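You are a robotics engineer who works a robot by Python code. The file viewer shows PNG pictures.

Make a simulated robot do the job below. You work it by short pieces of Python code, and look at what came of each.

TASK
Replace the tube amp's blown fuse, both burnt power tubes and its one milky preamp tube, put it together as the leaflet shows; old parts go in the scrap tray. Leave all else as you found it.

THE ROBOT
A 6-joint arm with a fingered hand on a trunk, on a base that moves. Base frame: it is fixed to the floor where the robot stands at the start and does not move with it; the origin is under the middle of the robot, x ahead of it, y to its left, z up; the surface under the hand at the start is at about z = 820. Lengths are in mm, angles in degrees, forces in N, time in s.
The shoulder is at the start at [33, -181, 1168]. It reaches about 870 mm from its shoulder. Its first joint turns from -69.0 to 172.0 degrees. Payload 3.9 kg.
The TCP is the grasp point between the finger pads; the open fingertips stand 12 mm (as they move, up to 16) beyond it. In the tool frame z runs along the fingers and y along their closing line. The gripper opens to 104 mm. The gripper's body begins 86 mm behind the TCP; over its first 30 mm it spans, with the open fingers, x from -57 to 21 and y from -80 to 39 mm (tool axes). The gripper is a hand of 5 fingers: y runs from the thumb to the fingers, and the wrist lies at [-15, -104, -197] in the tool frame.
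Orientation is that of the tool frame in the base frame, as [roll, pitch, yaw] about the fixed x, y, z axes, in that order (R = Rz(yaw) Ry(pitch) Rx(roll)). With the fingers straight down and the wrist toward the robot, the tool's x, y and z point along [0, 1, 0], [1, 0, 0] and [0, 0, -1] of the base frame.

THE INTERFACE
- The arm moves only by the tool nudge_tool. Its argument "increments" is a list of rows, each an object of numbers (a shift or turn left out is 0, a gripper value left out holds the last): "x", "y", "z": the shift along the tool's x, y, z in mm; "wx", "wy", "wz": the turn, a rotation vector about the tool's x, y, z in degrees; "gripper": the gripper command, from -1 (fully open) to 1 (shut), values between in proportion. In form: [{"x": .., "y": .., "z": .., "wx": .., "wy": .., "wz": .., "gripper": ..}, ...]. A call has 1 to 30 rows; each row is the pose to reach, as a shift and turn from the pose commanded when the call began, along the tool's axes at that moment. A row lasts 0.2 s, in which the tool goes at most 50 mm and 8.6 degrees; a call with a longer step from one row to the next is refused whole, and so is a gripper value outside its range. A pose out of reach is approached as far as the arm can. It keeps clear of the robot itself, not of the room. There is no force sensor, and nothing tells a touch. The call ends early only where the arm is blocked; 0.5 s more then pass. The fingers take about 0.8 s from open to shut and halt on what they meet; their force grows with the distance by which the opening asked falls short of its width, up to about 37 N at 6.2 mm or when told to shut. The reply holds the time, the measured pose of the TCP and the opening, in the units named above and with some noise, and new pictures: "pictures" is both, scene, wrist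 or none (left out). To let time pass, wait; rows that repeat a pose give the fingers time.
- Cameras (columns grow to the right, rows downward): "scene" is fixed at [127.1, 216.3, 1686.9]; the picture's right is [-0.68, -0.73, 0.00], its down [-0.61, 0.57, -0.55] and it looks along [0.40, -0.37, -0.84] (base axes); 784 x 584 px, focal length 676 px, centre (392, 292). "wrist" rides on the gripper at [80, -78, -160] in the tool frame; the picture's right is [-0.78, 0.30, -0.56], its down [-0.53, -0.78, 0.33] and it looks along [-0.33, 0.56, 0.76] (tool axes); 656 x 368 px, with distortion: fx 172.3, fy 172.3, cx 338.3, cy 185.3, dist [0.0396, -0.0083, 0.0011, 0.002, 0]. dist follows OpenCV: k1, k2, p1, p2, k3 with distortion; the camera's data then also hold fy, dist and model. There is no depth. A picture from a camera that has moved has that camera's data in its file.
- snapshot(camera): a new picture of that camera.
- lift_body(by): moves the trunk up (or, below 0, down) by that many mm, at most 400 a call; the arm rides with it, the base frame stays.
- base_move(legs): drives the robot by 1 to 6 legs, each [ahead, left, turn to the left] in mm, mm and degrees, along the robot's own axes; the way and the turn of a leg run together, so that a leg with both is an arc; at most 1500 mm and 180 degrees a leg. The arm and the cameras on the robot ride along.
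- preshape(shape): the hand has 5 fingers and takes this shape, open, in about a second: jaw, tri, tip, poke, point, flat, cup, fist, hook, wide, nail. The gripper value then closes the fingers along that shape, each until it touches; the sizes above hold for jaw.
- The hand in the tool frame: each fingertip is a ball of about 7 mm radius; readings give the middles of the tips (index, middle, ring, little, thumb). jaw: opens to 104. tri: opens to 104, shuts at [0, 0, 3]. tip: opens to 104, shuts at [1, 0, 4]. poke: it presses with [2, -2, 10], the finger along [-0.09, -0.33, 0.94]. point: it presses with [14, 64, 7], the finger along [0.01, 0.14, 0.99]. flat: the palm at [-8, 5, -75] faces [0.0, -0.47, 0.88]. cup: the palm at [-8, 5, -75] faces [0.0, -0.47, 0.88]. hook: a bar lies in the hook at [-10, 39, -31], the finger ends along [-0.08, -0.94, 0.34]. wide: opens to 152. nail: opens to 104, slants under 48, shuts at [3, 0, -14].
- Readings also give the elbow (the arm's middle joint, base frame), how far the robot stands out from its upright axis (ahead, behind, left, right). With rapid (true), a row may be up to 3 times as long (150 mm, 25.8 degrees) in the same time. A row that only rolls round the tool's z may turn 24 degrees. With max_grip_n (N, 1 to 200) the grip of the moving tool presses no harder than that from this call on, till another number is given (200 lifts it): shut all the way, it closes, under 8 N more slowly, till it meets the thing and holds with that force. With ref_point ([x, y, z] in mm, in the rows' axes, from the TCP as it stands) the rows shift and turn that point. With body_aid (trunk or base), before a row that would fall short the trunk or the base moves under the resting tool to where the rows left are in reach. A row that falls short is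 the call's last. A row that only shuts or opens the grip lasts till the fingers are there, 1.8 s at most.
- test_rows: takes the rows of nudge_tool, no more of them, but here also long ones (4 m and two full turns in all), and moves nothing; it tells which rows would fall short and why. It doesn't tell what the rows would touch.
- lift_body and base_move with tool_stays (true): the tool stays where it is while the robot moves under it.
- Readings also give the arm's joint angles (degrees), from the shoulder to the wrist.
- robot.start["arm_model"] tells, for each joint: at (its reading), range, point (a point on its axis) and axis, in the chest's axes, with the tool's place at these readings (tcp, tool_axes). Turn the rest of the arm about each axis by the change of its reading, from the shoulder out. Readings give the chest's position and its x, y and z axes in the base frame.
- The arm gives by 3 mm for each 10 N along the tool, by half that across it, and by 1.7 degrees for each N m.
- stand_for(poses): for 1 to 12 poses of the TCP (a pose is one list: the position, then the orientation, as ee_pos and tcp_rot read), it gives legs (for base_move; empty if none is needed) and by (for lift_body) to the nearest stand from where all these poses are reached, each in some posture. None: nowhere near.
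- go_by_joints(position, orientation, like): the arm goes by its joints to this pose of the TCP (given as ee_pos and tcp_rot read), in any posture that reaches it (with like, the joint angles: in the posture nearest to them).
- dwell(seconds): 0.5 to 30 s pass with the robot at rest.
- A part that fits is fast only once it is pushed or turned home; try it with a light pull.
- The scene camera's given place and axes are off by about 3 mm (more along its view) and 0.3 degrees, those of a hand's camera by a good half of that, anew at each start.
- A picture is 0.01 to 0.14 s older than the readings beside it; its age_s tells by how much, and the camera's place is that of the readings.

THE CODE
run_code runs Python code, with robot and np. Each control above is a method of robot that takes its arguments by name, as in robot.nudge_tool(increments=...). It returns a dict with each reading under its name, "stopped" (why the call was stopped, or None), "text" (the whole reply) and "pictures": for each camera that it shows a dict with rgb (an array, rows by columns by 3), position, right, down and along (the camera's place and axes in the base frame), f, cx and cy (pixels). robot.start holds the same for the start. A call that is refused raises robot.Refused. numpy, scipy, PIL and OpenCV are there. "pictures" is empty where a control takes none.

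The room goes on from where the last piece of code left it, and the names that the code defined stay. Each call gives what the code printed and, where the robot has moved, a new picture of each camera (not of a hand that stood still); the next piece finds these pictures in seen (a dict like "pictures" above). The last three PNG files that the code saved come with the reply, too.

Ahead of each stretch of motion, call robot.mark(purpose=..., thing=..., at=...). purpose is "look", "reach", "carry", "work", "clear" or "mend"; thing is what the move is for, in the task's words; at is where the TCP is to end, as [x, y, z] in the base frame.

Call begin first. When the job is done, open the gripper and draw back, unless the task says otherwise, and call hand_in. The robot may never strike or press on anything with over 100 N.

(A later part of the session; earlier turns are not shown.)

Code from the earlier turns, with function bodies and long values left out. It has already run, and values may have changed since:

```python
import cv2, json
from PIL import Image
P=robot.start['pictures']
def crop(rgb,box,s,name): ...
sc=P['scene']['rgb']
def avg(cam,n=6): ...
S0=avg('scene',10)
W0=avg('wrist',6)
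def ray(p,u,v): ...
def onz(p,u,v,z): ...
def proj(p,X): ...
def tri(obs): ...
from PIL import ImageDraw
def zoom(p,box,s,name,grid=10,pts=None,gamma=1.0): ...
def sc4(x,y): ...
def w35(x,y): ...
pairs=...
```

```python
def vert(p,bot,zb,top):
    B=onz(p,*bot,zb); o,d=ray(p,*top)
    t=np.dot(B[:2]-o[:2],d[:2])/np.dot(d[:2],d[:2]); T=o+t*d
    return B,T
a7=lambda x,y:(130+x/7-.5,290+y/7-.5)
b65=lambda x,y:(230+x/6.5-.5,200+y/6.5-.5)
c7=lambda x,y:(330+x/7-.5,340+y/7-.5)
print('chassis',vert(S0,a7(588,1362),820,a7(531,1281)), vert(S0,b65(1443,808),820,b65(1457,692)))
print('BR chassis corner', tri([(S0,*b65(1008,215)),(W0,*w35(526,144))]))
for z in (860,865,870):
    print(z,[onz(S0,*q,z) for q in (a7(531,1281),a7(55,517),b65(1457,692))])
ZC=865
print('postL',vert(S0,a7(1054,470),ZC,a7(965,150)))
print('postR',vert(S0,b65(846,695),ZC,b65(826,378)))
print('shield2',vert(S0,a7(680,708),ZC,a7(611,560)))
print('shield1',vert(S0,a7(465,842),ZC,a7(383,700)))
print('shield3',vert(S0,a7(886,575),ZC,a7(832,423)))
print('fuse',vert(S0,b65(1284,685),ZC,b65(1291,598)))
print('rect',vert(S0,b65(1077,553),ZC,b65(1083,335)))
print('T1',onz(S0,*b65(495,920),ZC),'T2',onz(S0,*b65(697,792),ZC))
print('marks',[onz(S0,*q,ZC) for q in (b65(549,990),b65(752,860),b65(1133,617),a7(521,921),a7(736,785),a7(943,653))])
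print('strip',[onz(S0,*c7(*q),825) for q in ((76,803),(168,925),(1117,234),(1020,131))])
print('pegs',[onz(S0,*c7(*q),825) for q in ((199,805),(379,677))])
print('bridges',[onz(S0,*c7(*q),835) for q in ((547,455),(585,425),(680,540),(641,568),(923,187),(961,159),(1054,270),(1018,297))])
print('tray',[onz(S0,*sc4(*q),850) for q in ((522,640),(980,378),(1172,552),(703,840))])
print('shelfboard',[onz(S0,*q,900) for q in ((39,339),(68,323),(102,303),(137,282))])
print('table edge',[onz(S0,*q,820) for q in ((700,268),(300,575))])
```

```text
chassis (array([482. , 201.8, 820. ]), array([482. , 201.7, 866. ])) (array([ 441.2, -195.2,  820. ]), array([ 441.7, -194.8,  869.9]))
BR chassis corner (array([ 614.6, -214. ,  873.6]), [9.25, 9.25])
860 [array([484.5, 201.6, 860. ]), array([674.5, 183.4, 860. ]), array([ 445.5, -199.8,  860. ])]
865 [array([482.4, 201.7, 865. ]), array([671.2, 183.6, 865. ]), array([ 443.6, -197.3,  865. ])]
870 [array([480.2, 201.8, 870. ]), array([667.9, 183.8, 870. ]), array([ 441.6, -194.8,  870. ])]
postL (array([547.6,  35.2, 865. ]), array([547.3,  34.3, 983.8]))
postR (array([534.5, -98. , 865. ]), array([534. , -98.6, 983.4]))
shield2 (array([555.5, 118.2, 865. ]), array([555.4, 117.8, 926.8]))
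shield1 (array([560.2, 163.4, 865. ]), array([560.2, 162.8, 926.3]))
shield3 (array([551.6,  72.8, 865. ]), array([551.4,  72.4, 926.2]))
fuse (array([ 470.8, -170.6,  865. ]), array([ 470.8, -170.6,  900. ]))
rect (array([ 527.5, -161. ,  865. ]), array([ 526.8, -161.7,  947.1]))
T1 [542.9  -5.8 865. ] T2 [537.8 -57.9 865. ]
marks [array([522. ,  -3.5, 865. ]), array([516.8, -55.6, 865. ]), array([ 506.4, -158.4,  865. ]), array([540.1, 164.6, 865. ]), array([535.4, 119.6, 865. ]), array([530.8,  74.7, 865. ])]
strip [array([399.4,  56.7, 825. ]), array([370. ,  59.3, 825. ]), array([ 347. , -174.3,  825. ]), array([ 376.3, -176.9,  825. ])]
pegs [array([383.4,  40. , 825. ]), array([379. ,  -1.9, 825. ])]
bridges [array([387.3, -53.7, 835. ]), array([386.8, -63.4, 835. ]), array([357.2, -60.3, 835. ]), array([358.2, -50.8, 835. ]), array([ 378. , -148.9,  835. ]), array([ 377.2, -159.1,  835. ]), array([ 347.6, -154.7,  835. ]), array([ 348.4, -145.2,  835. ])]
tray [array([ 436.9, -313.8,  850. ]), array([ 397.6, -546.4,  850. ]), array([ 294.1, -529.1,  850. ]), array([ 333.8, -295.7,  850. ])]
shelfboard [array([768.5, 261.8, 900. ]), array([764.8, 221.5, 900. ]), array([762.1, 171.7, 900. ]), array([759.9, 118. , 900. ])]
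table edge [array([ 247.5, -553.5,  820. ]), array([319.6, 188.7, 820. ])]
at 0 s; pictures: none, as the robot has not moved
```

```python
from scipy.spatial.transform import Rotation as Rot
def R_of(rpy): return Rot.from_euler('xyz',rpy,degrees=True).as_matrix()
def rpy_of(R): return Rot.from_matrix(R).as_euler('xyz',degrees=True)
def Rdown(yaw): return R_of([180,0,yaw])
print('capO',vert(S0,a7(586,395),866,a7(493,189)),'capB',vert(S0,a7(308,563),866,a7(189,364)))
print('tr1',vert(S0,a7(850,292),866,a7(801,148)),'tr2',vert(S0,b65(1003,345),866,b65(1005,152)))
st=robot.start
p0=np.array(st['ee_pos']);R0=R_of(st['tcp_rot'])
def row(p0,R0,p,R,g=None):
    d=R0.T@(np.array(p,float)-p0); w=Rot.from_matrix(R0.T@R).as_rotvec(degrees=True)
    r=dict(x=float(d[0]),y=float(d[1]),z=float(d[2]),wx=float(w[0]),wy=float(w[1]),wz=float(w[2]))
    if g is not None: r['gripper']=float(g)
    return r
for name,p in (('fuse',[471,-171,890]),('nutL',[547,35,980]),('shield',[555,118,915])):
    for yaw in (0,30,60,90,120,150,180,210):
        r=robot.test_rows(increments=[row(p0,R0,[p[0],p[1],1050],Rdown(90)),row(p0,R0,[p[0],p[1],1050],Rdown(yaw)),row(p0,R0,p,Rdown(yaw))])
        print(name,yaw,r['text'][:250].replace('\n',' | '))
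zoom(S0,(490,10,784,300),4.5,'a.png',10)
zoom(W0,(280,100,656,368),3.6,'b.png',20,gamma=.7)
```

```text
capO (array([623. ,  92.8, 866. ]), array([622.9,  92.5, 944.2])) capB (array([628.8, 153.2, 866. ]), array([628.8, 153.1, 944.9]))
tr1 (array([606.6,  40.8, 866. ]), array([606.5,  40.5, 920.7])) tr2 (array([ 581.1, -187.5,  866. ]), array([ 580.3, -188.4,  936.7]))
fuse 0 would fall short: row 1, 2, 3 (row 1: joint 5 at its end (1 is at the shoulder); short by 150.0 mm and 0.0 degrees; no clear posture reaches the last pose from here; it does with the base -71.0 mm ahead and 71.0 to the left; with body_aid the robot l
fuse 30 would fall short: row 1, 2, 3 (row 1: joint 5 at its end (1 is at the shoulder); short by 150.0 mm and 0.0 degrees; the last pose is in reach with the trunk moved by 150.0 mm; with body_aid the robot looks for a place from which the rows are in reach
fuse 60 would fall short: row 1, 2, 3 (row 1: joint 5 at its end (1 is at the shoulder); short by 150.0 mm and 0.0 degrees; another posture of the arm reaches the last pose; with body_aid the robot looks for a place from which the rows are in reach) | fingerti
fuse 90 would fall short: row 1, 2, 3 (row 1: joint 5 at its end (1 is at the shoulder); short by 150.0 mm and 0.0 degrees; no clear posture reaches the last pose from here; it does with the base 100.0 mm ahead and 0.0 to the left; it does with the tool turn
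fuse 120 would fall short: row 1, 2, 3 (row 1: joint 5 at its end (1 is at the shoulder); short by 150.0 mm and 0.0 degrees; another posture of the arm reaches the last pose; with body_aid the robot looks for a place from which the rows are in reach) | fingerti
fuse 150 would fall short: row 1, 2, 3 (row 1: joint 5 at its end (1 is at the shoulder); short by 150.0 mm and 0.0 degrees; another posture of the arm reaches the last pose; with body_aid the robot looks for a place from which the rows are in reach) | fingerti
fuse 180 would fall short: row 1, 2, 3 (row 1: joint 5 at its end (1 is at the shoulder); short by 150.0 mm and 0.0 degrees; another posture of the arm reaches the last pose; with body_aid the robot looks for a place from which the rows are in reach) | fingerti
fuse 210 would fall short: row 1, 2, 3 (row 1: joint 5 at its end (1 is at the shoulder); short by 150.0 mm and 0.0 degrees; the last pose is in reach with the trunk moved by 150.0 mm; with body_aid the robot looks for a place from which the rows are in reach
nutL 0 would fall short: row 1, 2, 3 (row 1: joint 5 at its end (1 is at the shoulder); short by 289.0 mm and 0.0 degrees; no clear posture reaches the last pose from here; it does with the base 0.0 mm ahead and 200.0 to the left and the trunk moved by 150.
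nutL 30 would fall short: row 1, 2, 3 (row 1: joint 5 at its end (1 is at the shoulder); short by 289.0 mm and 0.0 degrees; no clear posture reaches the last pose from here; it does with the base -141.0 mm ahead and 141.0 to the left and the trunk moved by -
nutL 60 would fall short: row 1, 2, 3 (row 1: joint 5 at its end (1 is at the shoulder); short by 289.0 mm and 0.0 degrees; no clear posture reaches the last pose from here; it does with the base -141.0 mm ahead and 141.0 to the left; with body_aid the robot
nutL 90 would fall short: row 1, 2, 3 (row 1: joint 5 at its end (1 is at the shoulder); short by 289.0 mm and 0.0 degrees; no clear posture reaches the last pose from here; it does with the base 0.0 mm ahead and 200.0 to the left; with body_aid the robot lo
nutL 120 would fall short: row 1, 2, 3 (row 1: joint 5 at its end (1 is at the shoulder); short by 289.0 mm and 0.0 degrees; no clear posture reaches the last pose from here; it does with the base 0.0 mm ahead and 100.0 to the left; it does with the tool turn
nutL 150 would fall short: row 1, 2, 3 (row 1: joint 5 at its end (1 is at the shoulder); short by 289.0 mm and 0.0 degrees; another posture of the arm reaches the last pose; with body_aid the robot looks for a place from which the rows are in reach) | fingerti
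nutL 180 would fall short: row 1, 2, 3 (row 1: joint 5 at its end (1 is at the shoulder); short by 289.0 mm and 0.0 degrees; another posture of the arm reaches the last pose; with body_aid the robot looks for a place from which the rows are in reach) | fingerti
nutL 210 would fall short: row 1, 2, 3 (row 1: joint 5 at its end (1 is at the shoulder); short by 289.0 mm and 0.0 degrees; the last pose is in reach with the trunk moved by 50.0 mm; with body_aid the robot looks for a place from which the rows are in reach)
shield 0 would fall short: row 1, 2, 3 (row 1: the arm would meet the robot's body; short by 276.0 mm and 0.0 degrees; no clear posture reaches the last pose from here; it does with the base 0.0 mm ahead and 300.0 to the left and the trunk moved by 150.0; wit
shield 30 would fall short: row 1, 2, 3 (row 1: the arm would meet the robot's body; short by 276.0 mm and 0.0 degrees; no clear posture reaches the last pose from here; it does with the base 0.0 mm ahead and 300.0 to the left; with body_aid the robot looks fo
shield 60 would fall short: row 1, 2, 3 (row 1: the arm would meet the robot's body; short by 276.0 mm and 0.0 degrees; no clear posture reaches the last pose from here; it does with the base -141.0 mm ahead and 141.0 to the left; with body_aid the robot looks
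shield 90 would fall short: row 1, 2, 3 (row 1: the arm would meet the robot's body; short by 276.0 mm and 0.0 degrees; no clear posture reaches the last pose from here; it does with the base 0.0 mm ahead and 300.0 to the left; with body_aid the robot looks fo
shield 120 would fall short: row 1, 2, 3 (row 1: the arm would meet the robot's body; short by 276.0 mm and 0.0 degrees; no clear posture reaches the last pose from here; it does with the base 0.0 mm ahead and 200.0 to the left; it does with the tool turned by 
shield 150 would fall short: row 1, 2, 3 (row 1: the arm would meet the robot's body; short by 276.0 mm and 0.0 degrees; no clear posture reaches the last pose from here; it does with the base 0.0 mm ahead and 100.0 to the left; it does with the tool turned by 
shield 180 would fall short: row 1, 2, 3 (row 1: the arm would meet the robot's body; short by 276.0 mm and 0.0 degrees; another posture of the arm reaches the last pose; with body_aid the robot looks for a place from which the rows are in reach) | fingertips at 
shield 210 would fall short: row 1, 2, 3 (row 1: the arm would meet the robot's body; short by 276.0 mm and 0.0 degrees; another posture of the arm reaches the last pose; with body_aid the robot looks for a place from which the rows are in reach) | fingertips at
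at 0 s; pictures: scene, wrist, a.png, b.png
```

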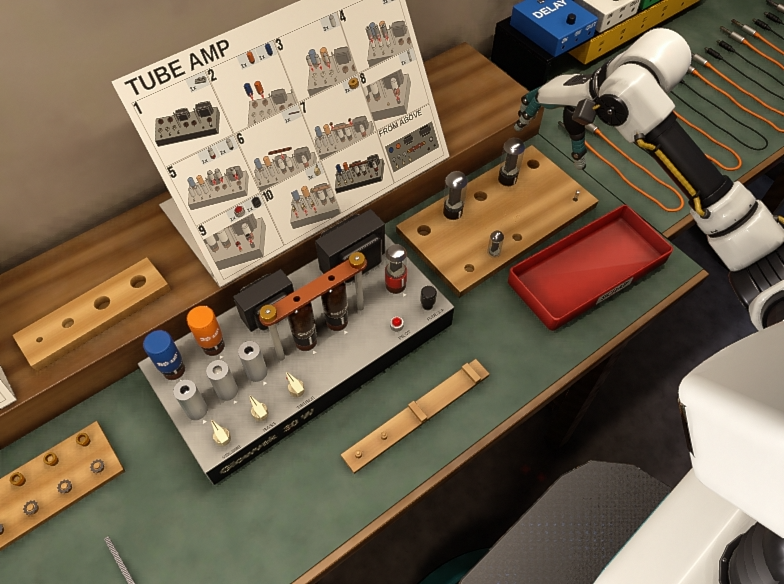

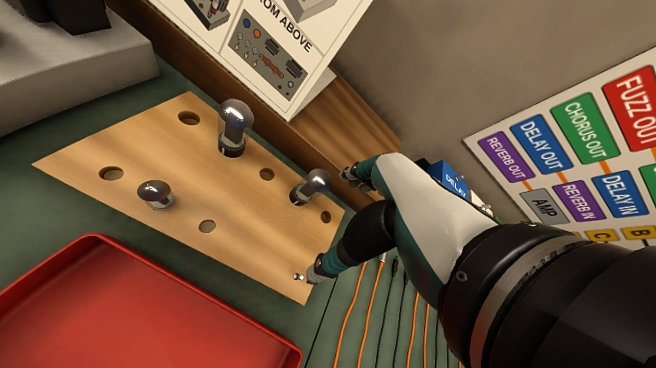

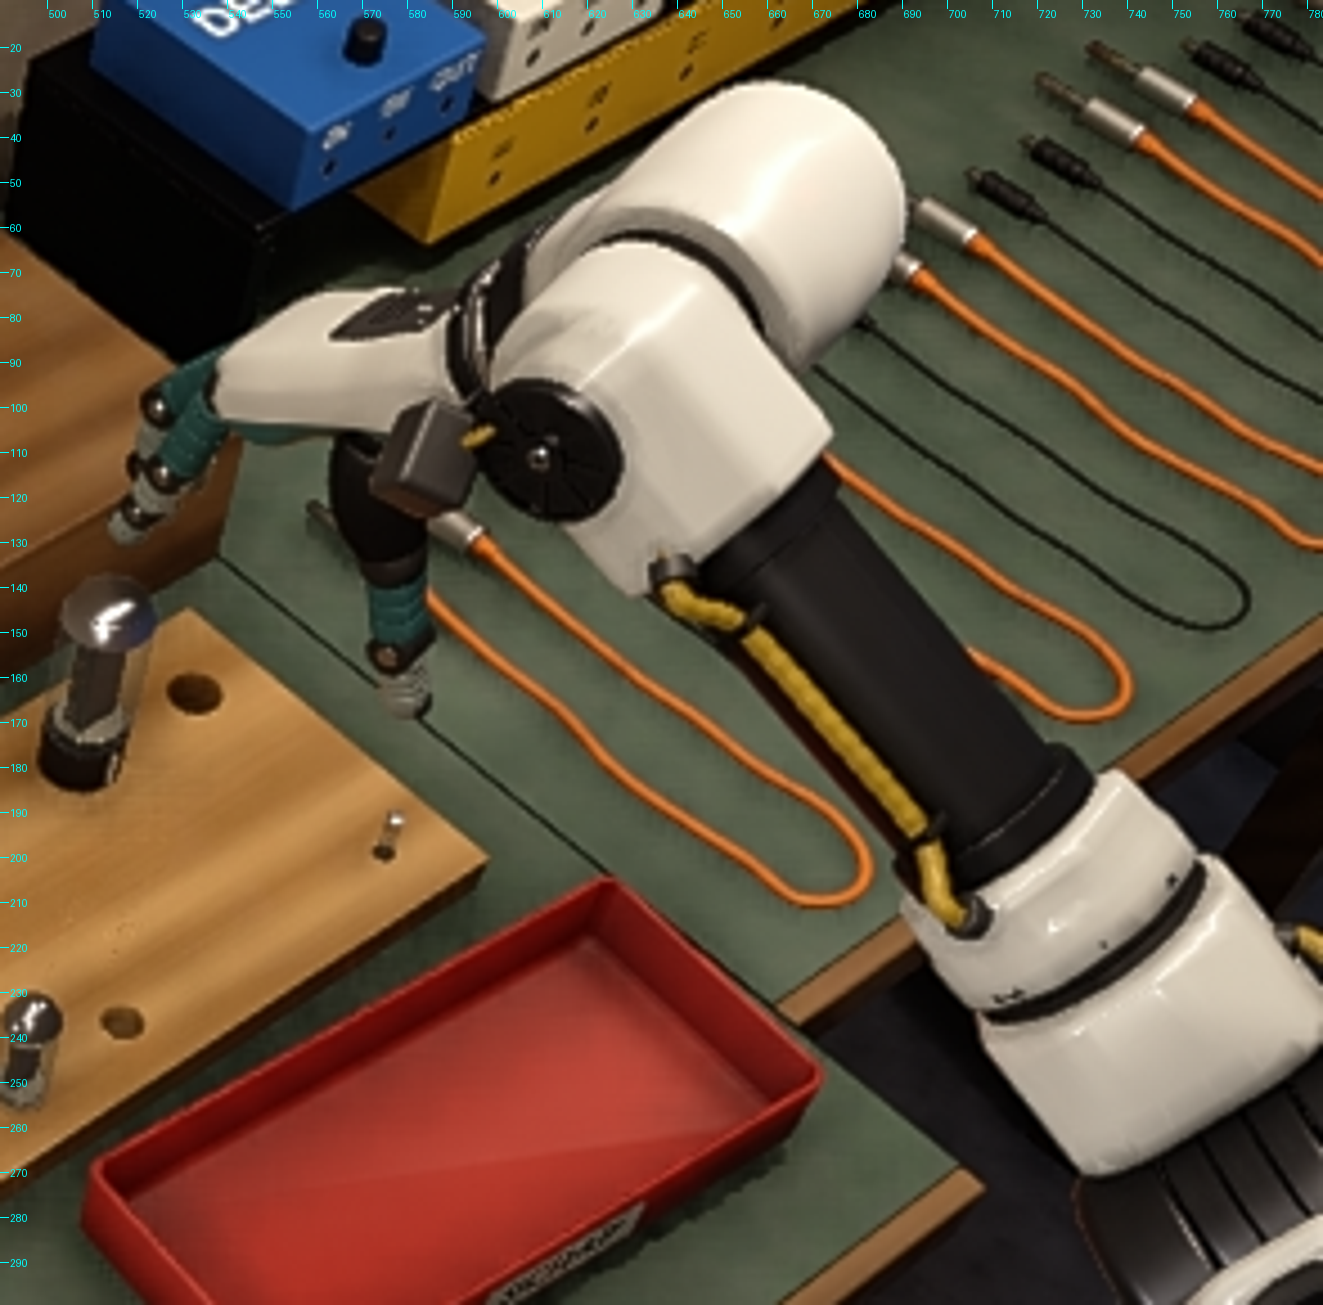

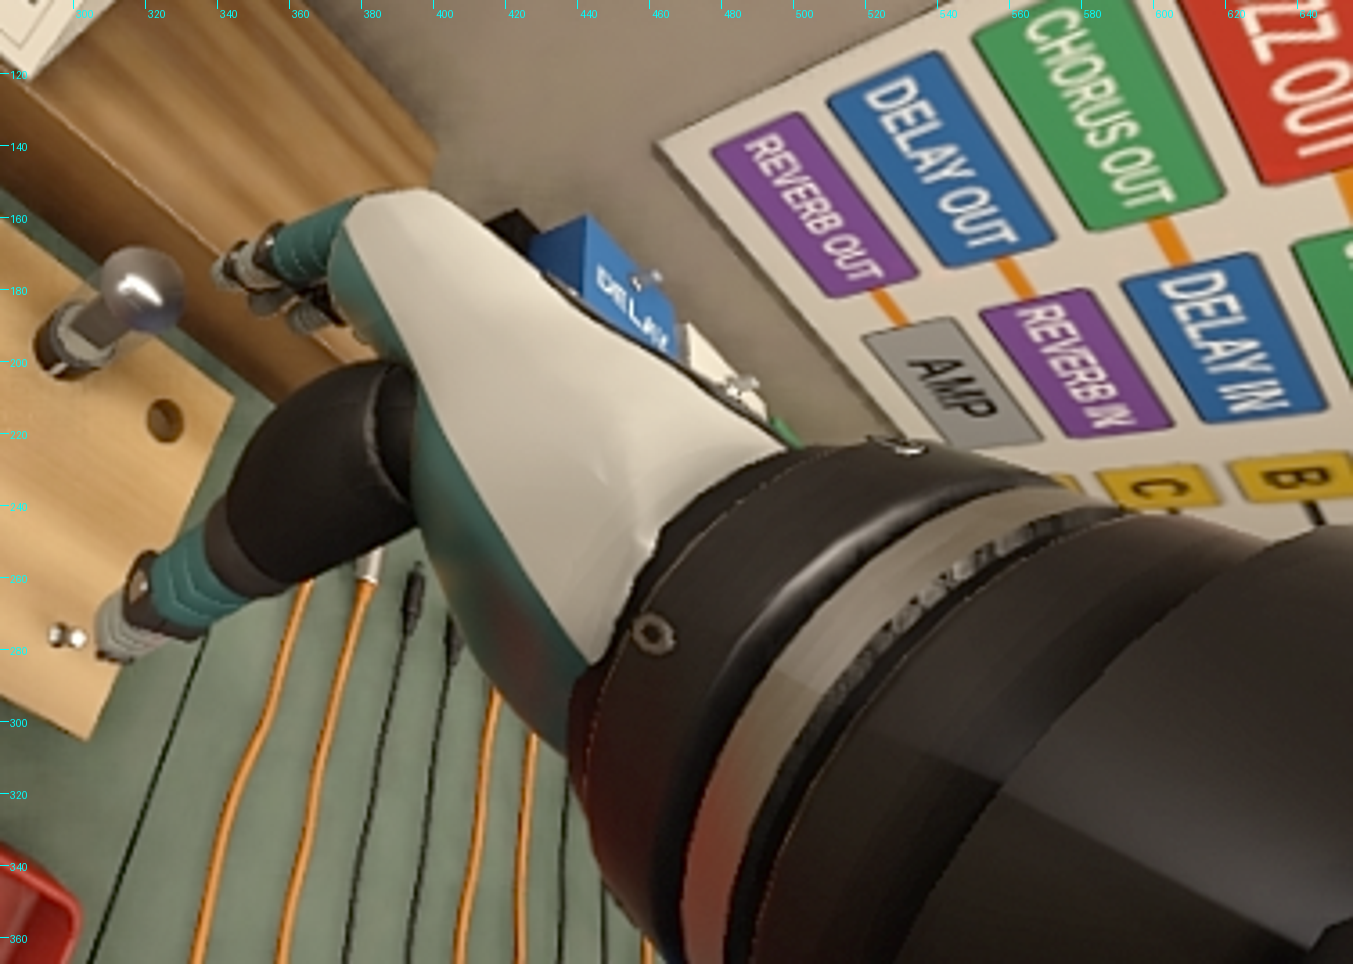

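```python
from scipy.optimize import least_squares
AM=robot.start['arm_model']
q_at=np.array(AM['at']);JP=np.array(AM['point']);JA=np.array(AM['axis']);RNG=np.array(AM['range'])
IDX=[0,1,3,4,5,6]
TA=np.array(AM['tool_axes']).T
u_,_,vt_=np.linalg.svd(TA);TA=u_@vt_
def fk(q):
    R=np.eye(3);t=np.zeros(3);pts=[]
    for i in IDX:
        a=JA[i]/np.linalg.norm(JA[i]);Ri=Rot.from_rotvec(a*np.radians(q[i]-q_at[i])).as_matrix()
        pts.append(R@JP[i]+t)
        t=t+R@(JP[i]-Ri@JP[i]);R=R@Ri
    return R@np.array(AM['tcp'])+t,R@TA,pts
def ik(p,R,cp,cR,q0=None):
    pl=cR.T@(np.array(p)-cp);Rl=cR.T@R
    q0=q_at.copy() if q0 is None else np.array(q0,float)
    def f(x):
        q=np.zeros(7);q[IDX]=x;a,b,_=fk(q)
        return np.r_[a-pl,200*Rot.from_matrix(Rl.T@b).as_rotvec()]
    s=least_squares(f,np.clip(q0[IDX],RNG[IDX,0]+.1,RNG[IDX,1]-.1),bounds=(RNG[IDX,0],RNG[IDX,1]),max_nfev=40)
    q=np.zeros(7);q[IDX]=s.x
    return q,np.linalg.norm(s.fun),[cp+cR@x for x in fk(q)[2]]
cp0=np.array(st['chest position']);cR0=np.array(st['chest axes']).T
print(cp0+cR0@fk(q_at)[0])
targets={'fuse':[471,-171,890],'nutL':[547,35,980],'nutR':[534,-98,980],'up':[540,-30,1070],'shield':[555,118,915],'peg':[383,40,835],'bar':[368,-105,835],'tray':[365,-420,860],'sp2':[566,-452,910],'spf':[464,-504,850]}
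for by,dz in ((0,150),(150,150),(250,150),(250,80)):
    print('---',by,dz)
    for k,p in targets.items():
        s=''
        q=None
        for yaw in (60,90,120,150,180):
            q,e,pts=ik(p,Rdown(yaw),cp0+[0,by,dz],np.eye(3),q)
            s+=f' {yaw}:'+(f'[{q[1]:.0f},{q[3]:.0f},{q[4]:.0f},{q[5]:.0f},{q[6]:.0f}|ez{pts[2][2]:.0f}]' if e<2 else 'X')
        print(k,s)
poses=[list(p)+[180,0,90] for p in targets.values()]
print(robot.stand_for(poses=poses)['text'])
poses=[list(p)+[180,0,120] for p in targets.values()]
print(robot.stand_for(poses=poses)['text'])
```

```text
[ 523.7 -476.6  942.8]
--- 0 150
fuse  60:[-22,103,-38,-72,26|ez1018] 90:[-13,110,-11,-75,-4|ez1002] 120:[-1,111,17,-84,-27|ez997] 150:[7,104,39,-94,-50|ez1008] 180:[8,92,47,-108,-75|ez1029]
nutL  60:X 90:X 120:X 150:X 180:[-21,74,21,-107,-69|ez1107]
nutR  60:X 90:X 120:[-16,104,2,-94,-27|ez1039] 150:[-7,98,26,-104,-46|ez1047] 180:[-4,85,38,-115,-69|ez1076]
up  60:X 90:X 120:X 150:[-19,99,14,-113,-43|ez1094] 180:X
shield  60:X 90:X 120:X 150:X 180:X
peg  60:X 90:X 120:X 150:X 180:X
bar  60:X 90:X 120:[-19,119,5,-75,-39|ez1011] 150:[-8,116,25,-90,-58|ez994] 180:[-4,108,34,-106,-79|ez995]
tray  60:[39,114,6,-61,54|ez1076] 90:[55,112,29,-39,30|ez1147] 120:[66,107,73,-35,-22|ez1190] 150:[59,96,92,-63,-66|ez1152] 180:[48,84,85,-94,-93|ez1108]
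sp2  60:[24,78,7,-68,27|ez1056] 90:[32,77,34,-65,-7|ez1076] 120:[35,63,56,-73,-47|ez1110] 150:X 180:X
spf  60:[37,87,17,-56,35|ez1059] 90:[45,84,48,-50,-5|ez1090] 120:[47,71,74,-63,-52|ez1108] 150:[41,42,70,-86,-93|ez1135] 180:X
--- 150 150
fuse  60:[9,106,-10,-77,32|ez998] 90:[21,109,18,-71,7|ez1015] 120:[31,105,47,-71,-22|ez1043] 150:[33,94,64,-85,-55|ez1059] 180:[28,79,65,-105,-85|ez1071]
nutL  60:X 90:[-22,101,-21,-84,-4|ez1047] 120:[-12,102,6,-93,-26|ez1039] 150:[-4,95,29,-103,-46|ez1052] 180:[-1,81,40,-114,-70|ez1085]
nutR  60:[-6,102,-23,-89,24|ez1025] 90:[4,108,4,-89,1|ez1020] 120:[15,106,33,-91,-20|ez1036] 150:[20,95,52,-99,-46|ez1063] 180:[17,79,57,-114,-75|ez1095]
up  60:[-20,103,-37,-98,18|ez1070] 90:[-11,110,-11,-103,-4|ez1056] 120:[1,111,20,-108,-18|ez1057] 150:[9,103,45,-113,-36|ez1079] 180:X
shield  60:X 90:X 120:[-23,89,-5,-78,-28|ez1050] 150:[-15,83,16,-90,-52|ez1056] 180:[-11,68,29,-101,-76|ez1087]
peg  60:X 90:X 120:[-17,117,6,-75,-38|ez1006] 150:[-6,113,26,-90,-57|ez993] 180:[-3,105,36,-106,-79|ez996]
bar  60:[-6,115,-23,-66,30|ez999] 90:[7,119,5,-64,4|ez1003] 120:[22,119,34,-65,-21|ez1022] 150:[29,113,58,-75,-50|ez1035] 180:[26,103,64,-97,-78|ez1028]
tray  60:[63,95,25,-36,59|ez1180] 90:[72,90,72,-22,0|ez1222] 120:[66,74,104,-50,-62|ez1189] 150:[55,51,90,-85,-95|ez1151] 180:X
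sp2  60:[36,47,23,-54,8|ez1127] 90:[39,19,47,-54,-47|ez1204] 120:X 150:X 180:X
spf  60:[45,54,39,-44,7|ez1110] 90:[47,21,66,-53,-59|ez1174] 120:X 150:X 180:X
--- 250 150
fuse  60:[28,101,7,-71,37|ez1033] 90:[40,101,35,-60,8|ez1069] 120:[45,93,64,-64,-31|ez1095] 150:[42,77,75,-84,-68|ez1100] 180:[35,57,65,-106,-101|ez1117]
nutL  60:[-12,98,-29,-87,24|ez1034] 90:[-3,105,-2,-89,-1|ez1025] 120:[8,103,26,-93,-22|ez1034] 150:[13,94,46,-101,-46|ez1060] 180:[12,78,52,-114,-74|ez1096]
nutR  60:[13,102,-4,-89,28|ez1029] 90:[25,105,24,-83,6|ez1045] 120:[33,98,50,-83,-22|ez1074] 150:[33,84,64,-96,-54|ez1100] 180:[27,64,60,-114,-87|ez1134]
up  60:[0,106,-18,-103,21|ez1053] 90:[12,112,13,-102,5|ez1053] 120:[24,108,42,-100,-13|ez1076] 150:[27,97,61,-107,-40|ez1105] 180:X
shield  60:[-22,85,-41,-73,32|ez1043] 90:[-16,94,-16,-74,-1|ez1030] 120:[-7,95,11,-83,-28|ez1027] 150:[-1,86,31,-93,-52|ez1044] 180:[1,70,39,-105,-79|ez1081]
peg  60:[-16,111,-32,-63,27|ez1007] 90:[-5,117,-3,-66,-2|ez997] 120:[9,118,25,-72,-26|ez998] 150:[18,113,48,-82,-51|ez1007] 180:[17,103,55,-101,-77|ez1010]
bar  60:[19,113,-6,-65,42|ez1018] 90:[34,115,21,-52,17|ez1060] 120:[46,111,55,-48,-20|ez1100] 150:[47,102,78,-66,-59|ez1098] 180:[40,91,77,-93,-87|ez1072]
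tray  60:[63,75,51,-32,27|ez1170] 90:[64,60,94,-43,-42|ez1177] 120:X 150:X 180:X
sp2  60:X 90:X 120:X 150:X 180:X
spf  60:X 90:X 120:X 150:X 180:X
--- 250 80
fuse  60:[34,110,13,-81,40|ez983] 90:[50,110,41,-65,16|ez1039] 120:[55,101,70,-65,-22|ez1066] 150:[49,86,80,-87,-59|ez1056] 180:[39,69,73,-112,-90|ez1058]
nutL  60:[-13,103,-30,-97,20|ez986] 90:[-3,109,-3,-100,-1|ez976] 120:[9,108,27,-103,-17|ez984] 150:[15,99,49,-108,-39|ez1011] 180:X
nutR  60:[15,107,-3,-100,26|ez979] 90:[28,110,27,-93,9|ez997] 120:[37,103,54,-91,-16|ez1028] 150:[36,89,68,-102,-47|ez1052] 180:X
up  60:[0,107,-18,-113,17|ez1018] 90:[13,113,14,-113,6|ez1016] 120:[25,110,46,-109,-9|ez1037] 150:[28,98,64,-114,-33|ez1066] 180:X
shield  60:X 90:[-18,100,-18,-86,-3|ez975] 120:[-8,101,10,-94,-25|ez970] 150:[-1,94,32,-103,-46|ez987] 180:[1,79,42,-114,-71|ez1022]
peg  60:[-21,122,-33,-75,18|ez942] 90:[-6,128,-4,-80,-4|ez925] 120:[12,129,27,-83,-19|ez930] 150:[23,123,52,-88,-40|ez948] 180:[22,114,63,-106,-66|ez951]
bar  60:[26,125,-1,-77,45|ez962] 90:[50,125,23,-54,33|ez1051] 120:[68,121,56,-36,0|ez1135] 150:[63,112,87,-58,-50|ez1104] 180:[50,101,87,-92,-78|ez1042]
tray  60:X 90:[83,71,116,-32,-38|ez1206] 120:[64,42,94,-76,-78|ez1130] 150:X 180:X
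sp2  60:X 90:X 120:X 150:X 180:X
spf  60:X 90:X 120:X 150:X 180:X
legs: None
by: None
legs: None
by: None
at 0 s; pictures: scene, wrist
```

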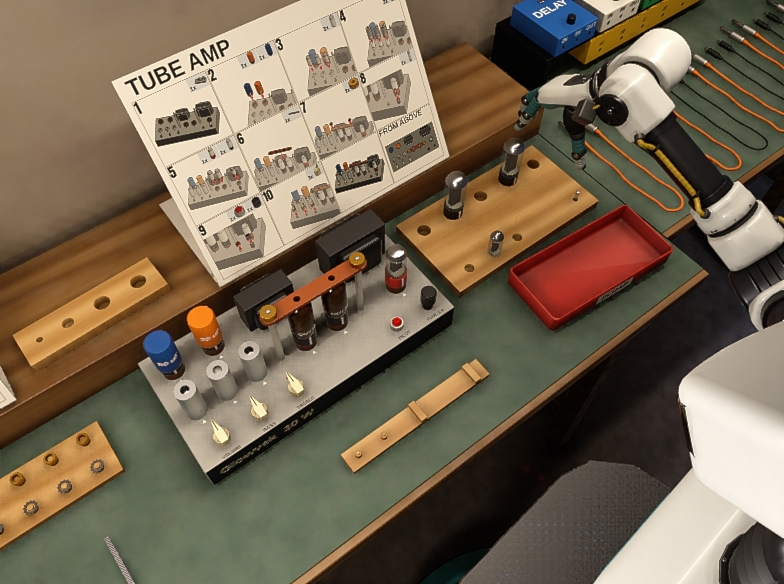

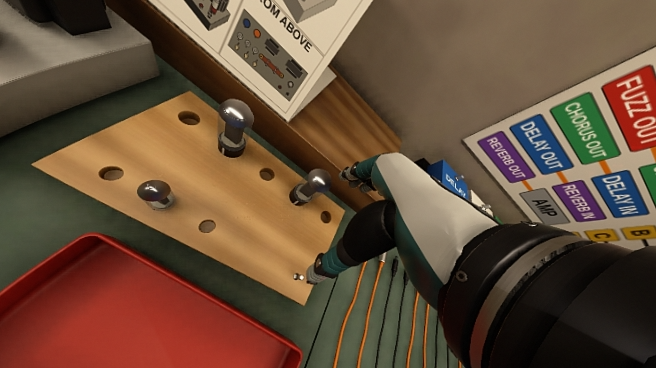

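```python
zoom(S0,(280,330,784,584),2.9,'a.png',20,gamma=.5)
for z in (0,200,300,450):
    print(z,[onz(S0,*q,z) for q in ((450,560),(485,551),(410,575),(470,572),(590,462),(640,475),(530,510),(665,490))])
import itertools,time
T={'fuse':([471,-171,890],(90,150)),'nutL':([547,35,980],(84,150)),'nutR':([534,-98,980],(84,150)),'up':([540,-30,1040],(90,)),'shield':([555,118,915],(90,130)),'shieldup':([555,118,1000],(100,)),'peg':([383,40,835],(110,)),'bar':([368,-105,835],(84,)),'tray':([365,-380,860],(90,)),'sp2':([566,-452,910],(80,)),'sp2u':([566,-452,990],(80,)),'spf':([464,-504,850],(80,))}
t0=time.time()
for bx,by,h in ((0,150,0),(0,200,0),(0,200,-10),(0,100,10),(0,50,20),(0,0,30),(0,100,20),(0,150,10),(0,50,30),(0,250,-15)):
    cR=Rot.from_euler('z',h,degrees=True).as_matrix();cp=np.array([bx,by,1171.6+170])
    s=''
    for k,(p,ys) in T.items():
        q=None
        for yaw in ys:
            q,e,pts=ik(p,Rdown(yaw),cp,cR,q)
            s+=f' {k}{yaw}:'+(f'[{q[1]:.0f},{q[3]:.0f},{q[5]:.0f}]' if e<2 else 'X')
    print(bx,by,h,s)
```

```text
0 [array([ 286.6, -118.7,    0. ]), array([ 244.2, -194.4,    0. ]), array([326.9, -26.2,   0. ]), array([ 236., -134.,    0.]), array([ 210.1, -551.4,    0. ]), array([ 103. , -617.4,    0. ]), array([ 234.8, -346.5,    0. ]), array([  37.8, -631.8,    0. ])]
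200 [array([267.7, -79. , 200. ]), array([ 230.3, -145.7,  200. ]), array([303.2,   2.5, 200. ]), array([223.1, -92.5, 200. ]), array([ 200.3, -460.4,  200. ]), array([ 105.8, -518.6,  200. ]), array([ 222. , -279.8,  200. ]), array([  48.3, -531.2,  200. ])]
300 [array([258.3, -59.1, 300. ]), array([ 223.4, -121.4,  300. ]), array([291.3,  16.9, 300. ]), array([216.6, -71.7, 300. ]), array([ 195.4, -414.9,  300. ]), array([ 107.3, -469.1,  300. ]), array([ 215.6, -246.4,  300. ]), array([  53.6, -481. ,  300. ])]
450 [array([244.1, -29.3, 450. ]), array([213. , -84.8, 450. ]), array([273.6,  38.5, 450. ]), array([207. , -40.6, 450. ]), array([ 188. , -346.6,  450. ]), array([ 109.4, -395. ,  450. ]), array([ 206. , -196.4,  450. ]), array([  61.6, -405.5,  450. ])]
0 150 0  fuse90:[21,107,-68] fuse150:[32,92,-83] nutL84:[-23,99,-80] nutL150:[-3,95,-101] nutR84:[3,107,-86] nutR150:[20,94,-97] up90:[-10,109,-96] shield90:X shield130:[-19,87,-79] shieldup100:X peg110:[-19,114,-66] bar84:[5,116,-60] tray90:[65,94,-24] sp280:[38,30,-50] sp2u80:[43,53,-63] spf80:[46,33,-46]
0 200 0  fuse90:[31,104,-63] fuse150:[38,84,-82] nutL84:[-14,102,-83] nutL150:[6,95,-100] nutR84:[13,106,-84] nutR150:[27,90,-95] up90:[1,111,-96] shield90:[-23,89,-68] shield130:[-12,90,-82] shieldup100:[-23,100,-85] peg110:[-7,116,-67] bar84:[18,114,-56] tray90:[66,85,-26] sp280:X sp2u80:X spf80:X
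0 200 -10  fuse90:[14,97,-70] fuse150:[21,75,-92] nutL84:X nutL150:[-8,84,-101] nutR84:[-3,97,-84] nutR150:[10,79,-101] up90:[-14,101,-93] shield90:X shield130:[-23,80,-80] shieldup100:X peg110:[-18,110,-71] bar84:[4,110,-63] tray90:[47,80,-50] sp280:X sp2u80:X spf80:X
0 100 10  fuse90:[28,115,-64] fuse150:[46,104,-67] nutL84:[-19,104,-82] nutL150:[3,103,-98] nutR84:[9,114,-88] nutR150:[32,106,-88] up90:[-5,116,-98] shield90:X shield130:[-15,93,-78] shieldup100:X peg110:[-21,116,-62] bar84:[4,119,-58] tray90:X sp280:[53,65,-48] sp2u80:[64,77,-52] spf80:[61,66,-30]
0 50 20  fuse90:[34,120,-62] fuse150:[62,113,-43] nutL84:[-15,107,-85] nutL150:[10,110,-94] nutR84:[15,120,-90] nutR150:[47,115,-73] up90:[0,121,-100] shield90:[-22,90,-69] shield130:[-11,96,-77] shieldup100:[-23,101,-83] peg110:[-22,116,-58] bar84:[1,121,-57] tray90:X sp280:[75,81,-23] sp2u80:X spf80:[70,68,3]
0 0 30  fuse90:[39,124,-62] fuse150:[83,102,7] nutL84:[-9,109,-89] nutL150:[18,115,-89] nutR84:[22,125,-92] nutR150:[71,122,-45] up90:[6,124,-103] shield90:[-16,91,-73] shield130:[-6,99,-76] shieldup100:[-17,103,-86] peg110:[-22,116,-56] bar84:[-3,122,-57] tray90:X sp280:X sp2u80:X spf80:X
0 100 20  fuse90:[52,118,-50] fuse150:[79,108,-27] nutL84:[-5,112,-88] nutL150:[22,112,-90] nutR84:[32,122,-84] nutR150:[62,113,-59] up90:[15,125,-100] shield90:[-15,96,-72] shield130:[-3,101,-79] shieldup100:[-15,107,-87] peg110:[-10,120,-59] bar84:[15,121,-54] tray90:X sp280:[73,71,-25] sp2u80:X spf80:[76,67,-8]
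0 150 10  fuse90:[41,112,-56] fuse150:[53,98,-62] nutL84:[-10,108,-86] nutL150:[13,105,-96] nutR84:[22,115,-85] nutR150:[42,103,-83] up90:[8,118,-99] shield90:[-20,93,-70] shield130:[-8,97,-81] shieldup100:[-20,104,-86] peg110:[-8,119,-63] bar84:[18,119,-54] tray90:X sp280:[52,48,-48] sp2u80:[62,63,-54] spf80:[58,44,-38]
0 50 30  fuse90:[73,119,-46] fuse150:X nutL84:[0,115,-91] nutL150:[33,118,-81] nutR84:[45,128,-82] nutR150:X up90:[24,130,-102] shield90:[-10,98,-75] shield130:[3,105,-77] shieldup100:[-9,110,-90] peg110:[-12,120,-57] bar84:[11,123,-55] tray90:X sp280:X sp2u80:X spf80:X
0 250 -15  fuse90:[14,87,-69] fuse150:[18,57,-92] nutL84:[-23,90,-78] nutL150:[-7,76,-101] nutR84:[-2,90,-82] nutR150:[9,65,-100] up90:[-12,96,-92] shield90:X shield130:[-21,76,-81] shieldup100:X peg110:[-13,107,-73] bar84:[8,105,-63] tray90:[40,61,-58] sp280:X sp2u80:X spf80:X
at 0 s; pictures: a.png
```

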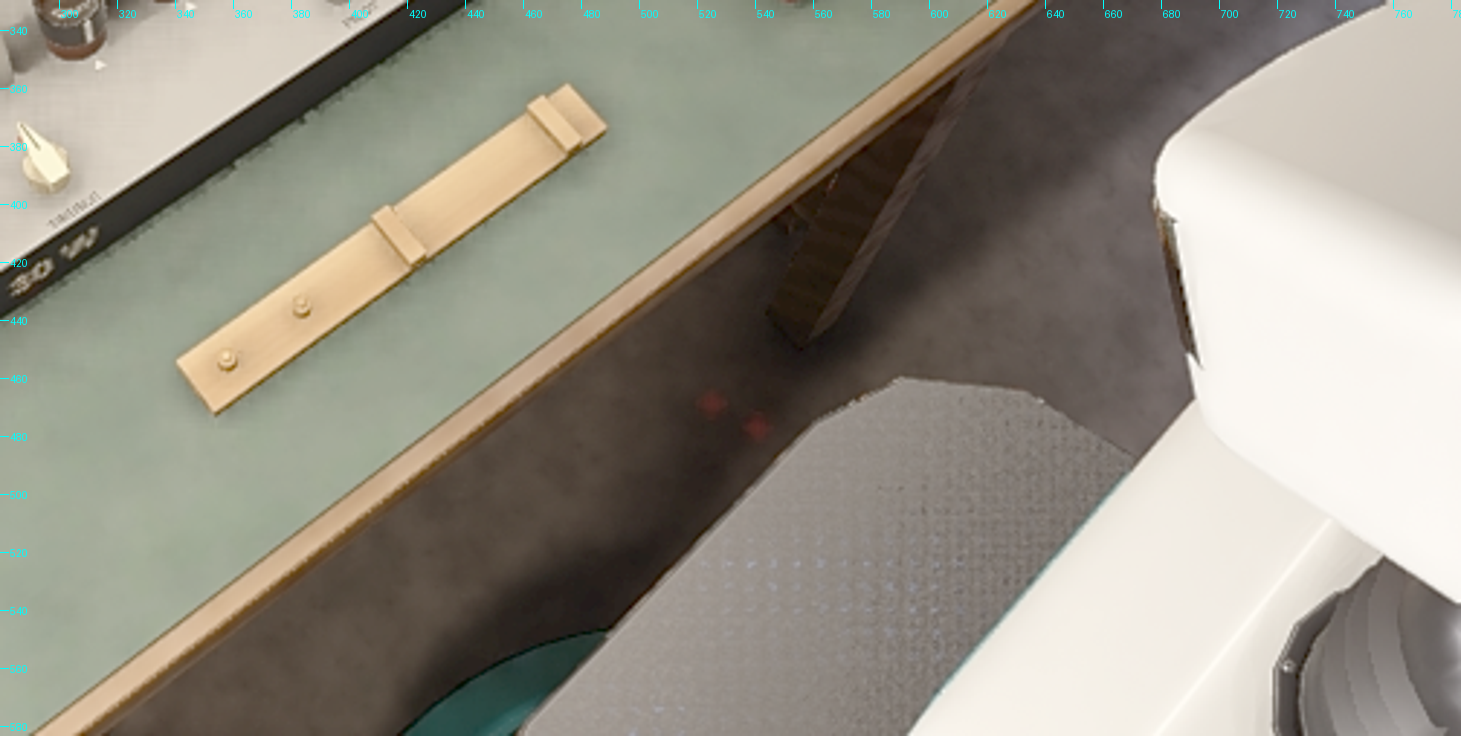

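```python
LOG=[]
def show(r,keys=('ee_pos','tcp_rot','gripper_width','joint angles','stopped')):
    print(' | '.join(f'{k}: {r.get(k)}' for k in keys))
robot.mark(purpose='reach',thing='fuse cap',at=[471,-171,890])
r=robot.lift_body(by=165)
print(r['text'])
rs=[robot.snapshot(camera='wrist') for i in range(4)]
for x in rs: print(x.get('ee_pos'),x.get('tcp_rot'),x['pictures']['wrist']['position'],x['pictures']['wrist']['along'].tolist())
print(rs[0]['text'])
W1=avg('wrist',4)
```

```text
clock: 2.6
ee_pos: [525.2, -480.9, 1100.7]
tcp_rot: [180.0, -0.1, 90.1]
gripper_width: 103.8
shape: jaw
fingertips: [[5.5, 57.7, 3.5], [-11.1, 58.9, 3.8], [-28.2, 59.1, -0.3], [-43.2, 57.1, -19.2], [0.1, -58.9, 2.4]]
joint angles: [29.8, 46.5, 0.0, 93.5, 46.1, -85.1, 2.5]
elbow: [147.9, -419.6, 1155.5]
trunk travel left (down, up): [-440.0, 17.0]
robot x, y, heading: [2.4, 0.3, -0.2]
stands out: [601.0, 284.0, 284.0, 544.0]
chest position: [-28.4, -5.2, 1338.2]
chest axes: [[1.0, 0.0, -0.0021], [0.0, 1.0, 0.0039], [0.0021, -0.0039, 1.0]]
None None [ 448.3 -402.9 1262.6] [0.5542, -0.3342, -0.7623]
None None [ 448.3 -402.9 1262.6] [0.5542, -0.3342, -0.7623]
None None [ 448.3 -402.9 1262.6] [0.5542, -0.3342, -0.7623]
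None None [ 448.3 -402.9 1262.6] [0.5542, -0.3342, -0.7623]
taken
at 3 s; pictures: scene, wrist
```

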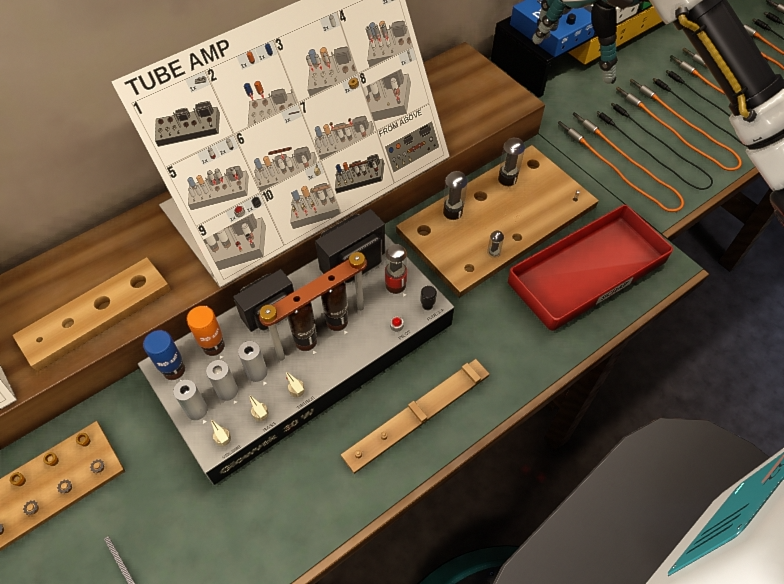

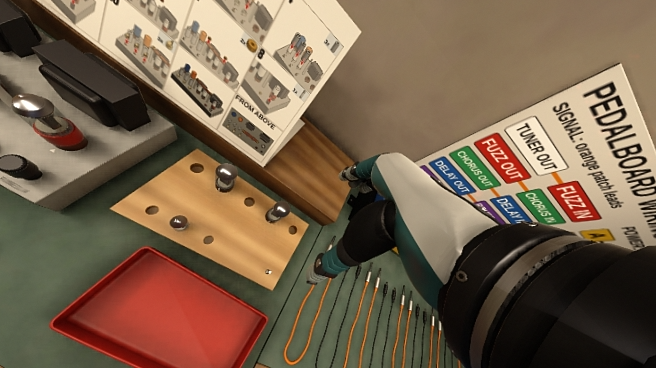

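```python
r=robot.dwell(seconds=0.5); show(r)
s=robot.snapshot(camera='wrist')['pictures']['wrist']
R=R_of(r['tcp_rot']);print(R.T@(s['position']-np.array(r['ee_pos'])),s['position'],[np.round(R.T@s[k],4).tolist() for k in ('right','down','along')])
p=robot.start['pictures']['wrist'];R=R_of(st['tcp_rot']);print(R.T@(p['position']-np.array(st['ee_pos'])),[np.round(R.T@p[k],4).tolist() for k in ('right','down','along')])
cp1=np.array(r['chest position']);cR1=np.array(r['chest axes']).T
print(cp1,cp1+cR1@fk(np.array(r['joint angles']))[0])
T={'fuse':([471,-171,890],(90,150)),'nutL':([547,35,980],(95,160)),'nutR':([534,-98,980],(84,160)),'T1up':([543,-6,1010],(88,)),'shield':([555,118,915],(125,)),'shieldup':([555,118,1000],(125,)),'peg':([383,40,835],(120,)),'bar':([368,-105,835],(84,)),'tray':([385,-370,860],(70,90)),'sp2':([566,-452,910],(80,)),'sp2u':([566,-452,990],(80,)),'spf':([464,-504,850],(70,)),'spp':([482,-326,880],(125,))}
for bx,by,h in ((0,150,5),(0,130,8),(0,110,12),(20,150,5),(20,130,8),(20,160,3),(0,170,3),(-20,120,12)):
    cR=Rot.from_euler('z',h,degrees=True).as_matrix();cp=np.array([bx,by,0])+cR@(cp1-[2.4,.3,0])
    s=''
    for k,(p,ys) in T.items():
        q=None
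        for yaw in ys:
            q,e,pts=ik(p,Rdown(yaw),cp,cR,q)
            s+=f' {k}{yaw}:'+(f'[{q[1]:.0f},{q[3]:.0f},{q[5]:.0f}]' if e<2 else 'X')
    print(bx,by,h,s)
```

```text
ee_pos: [525.3, -480.3, 1102.1] | tcp_rot: [180.0, 0.0, 90.1] | gripper_width: 103.8 | joint angles: [29.9, 46.5, 0.0, 93.5, 46.1, -85.2, 2.5] | stopped: None
[  79.8  -77.7 -159.9] [ 447.5 -400.6 1262. ] [[-0.7765, 0.2942, -0.5573], [-0.5335, -0.7774, 0.3332], [-0.3352, 0.556, 0.7606]]
[  79.8  -79.3 -159.4] [[-0.7764, 0.2952, -0.5568], [-0.5339, -0.7775, 0.3324], [-0.3349, 0.5553, 0.7612]]
[ -28.4   -5.1 1338.1] [ 523.8 -477.6 1105.8]
0 150 5  fuse90:[26,105,-66] fuse150:[37,90,-79] nutL95:[-12,99,-83] nutL160:[4,88,-101] nutR84:[9,104,-85] nutR160:[25,86,-98] T1up88:[-8,103,-89] shield125:[-14,85,-76] shieldup125:[-16,94,-90] peg120:[-10,113,-70] bar84:[9,115,-60] tray70:[58,95,-35] tray90:[65,93,-25] sp280:[41,19,-46] sp2u80:[46,49,-61] spf70:[48,42,-41] spp125:[48,70,-64]
0 130 8  fuse90:[27,108,-66] fuse150:[40,94,-75] nutL95:[-12,100,-84] nutL160:[6,91,-100] nutR84:[10,107,-86] nutR160:[28,91,-96] T1up88:[-8,105,-90] shield125:[-14,86,-76] shieldup125:[-16,95,-89] peg120:[-11,113,-69] bar84:[7,116,-60] tray70:[64,97,-31] tray90:[70,95,-16] sp280:[45,45,-51] sp2u80:[52,61,-61] spf70:[52,55,-38] spp125:[53,77,-57]
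0 110 12  fuse90:[30,111,-64] fuse150:[46,99,-68] nutL95:[-11,102,-84] nutL160:[8,95,-99] nutR84:[12,110,-87] nutR160:[32,96,-92] T1up88:[-6,107,-91] shield125:[-13,88,-76] shieldup125:[-14,97,-89] peg120:[-12,115,-67] bar84:[7,117,-60] tray70:[80,96,-24] tray90:X sp280:[51,58,-49] sp2u80:[61,71,-55] spf70:[58,65,-32] spp125:[61,84,-47]
20 150 5  fuse90:[28,109,-65] fuse150:[40,94,-76] nutL95:[-14,103,-85] nutL160:[5,94,-102] nutR84:[9,109,-87] nutR160:[27,92,-98] T1up88:[-9,108,-91] shield125:[-16,90,-78] shieldup125:[-18,98,-91] peg120:[-11,116,-70] bar84:[9,117,-59] tray70:[63,97,-30] tray90:[69,94,-18] sp280:[44,41,-51] sp2u80:[50,58,-62] spf70:[51,50,-40] spp125:[52,76,-60]
20 130 8  fuse90:[29,112,-65] fuse150:[43,99,-71] nutL95:[-14,104,-85] nutL160:[6,97,-102] nutR84:[10,111,-87] nutR160:[30,97,-95] T1up88:[-9,109,-91] shield125:[-16,91,-77] shieldup125:[-18,100,-91] peg120:[-13,116,-69] bar84:[7,118,-59] tray70:[70,98,-26] tray90:[74,91,-6] sp280:[48,55,-51] sp2u80:[56,68,-59] spf70:[55,61,-35] spp125:[57,82,-53]
20 160 3  fuse90:[26,107,-66] fuse150:[37,92,-79] nutL95:[-14,102,-84] nutL160:[3,92,-103] nutR84:[8,107,-86] nutR160:[25,90,-100] T1up88:[-10,106,-90] shield125:[-16,89,-78] shieldup125:[-19,97,-91] peg120:[-11,115,-71] bar84:[10,116,-59] tray70:[59,95,-34] tray90:[65,93,-24] sp280:[41,24,-49] sp2u80:[46,51,-62] spf70:[48,43,-41] spp125:[49,71,-64]
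0 170 3  fuse90:[26,103,-65] fuse150:[36,85,-81] nutL95:[-11,98,-83] nutL160:[5,86,-101] nutR84:[10,103,-85] nutR160:[24,82,-99] T1up88:[-7,102,-89] shield125:[-14,85,-77] shieldup125:[-16,93,-90] peg120:[-7,112,-71] bar84:[12,113,-60] tray70:[56,91,-37] tray90:[61,88,-31] sp280:X sp2u80:[43,31,-58] spf70:X spp125:[46,62,-68]
-20 120 12  fuse90:[30,107,-64] fuse150:[44,94,-70] nutL95:[-8,98,-83] nutL160:[10,89,-97] nutR84:[14,106,-85] nutR160:[32,90,-93] T1up88:[-3,103,-90] shield125:[-10,84,-74] shieldup125:[-11,93,-88] peg120:[-8,112,-68] bar84:[10,115,-60] tray70:[69,96,-28] tray90:[73,91,-9] sp280:[48,45,-49] sp2u80:[56,61,-58] spf70:[55,56,-35] spp125:[57,77,-53]
at 3 s; pictures: scene, wrist
```

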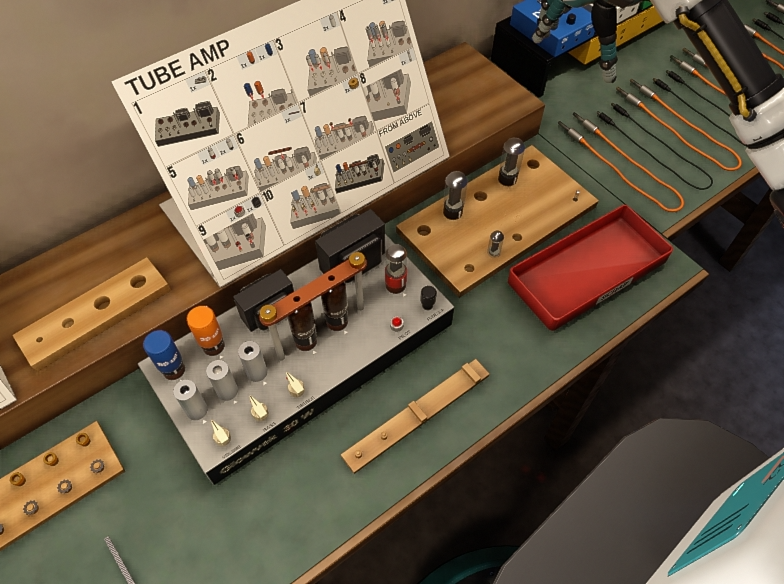

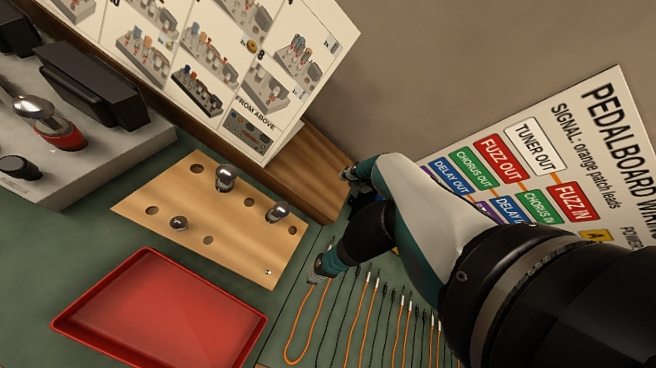

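```python
W1=avg('wrist',4)
print(tri([(S0,449.3,156.5),(W0,*w35(1009,428))]))
zoom(W1,(0,0,380,300),3.7,'a.png',20)
print(onz(S0,220,287,890),onz(S0,449.3,156.5,890))
```

```text
(array([ 634.4, -379.2,  896.5]), [0.21, 0.21])
[680.7  35.1 890. ] [ 638.4 -383.9  890. ]
at 3 s; pictures: a.png
```

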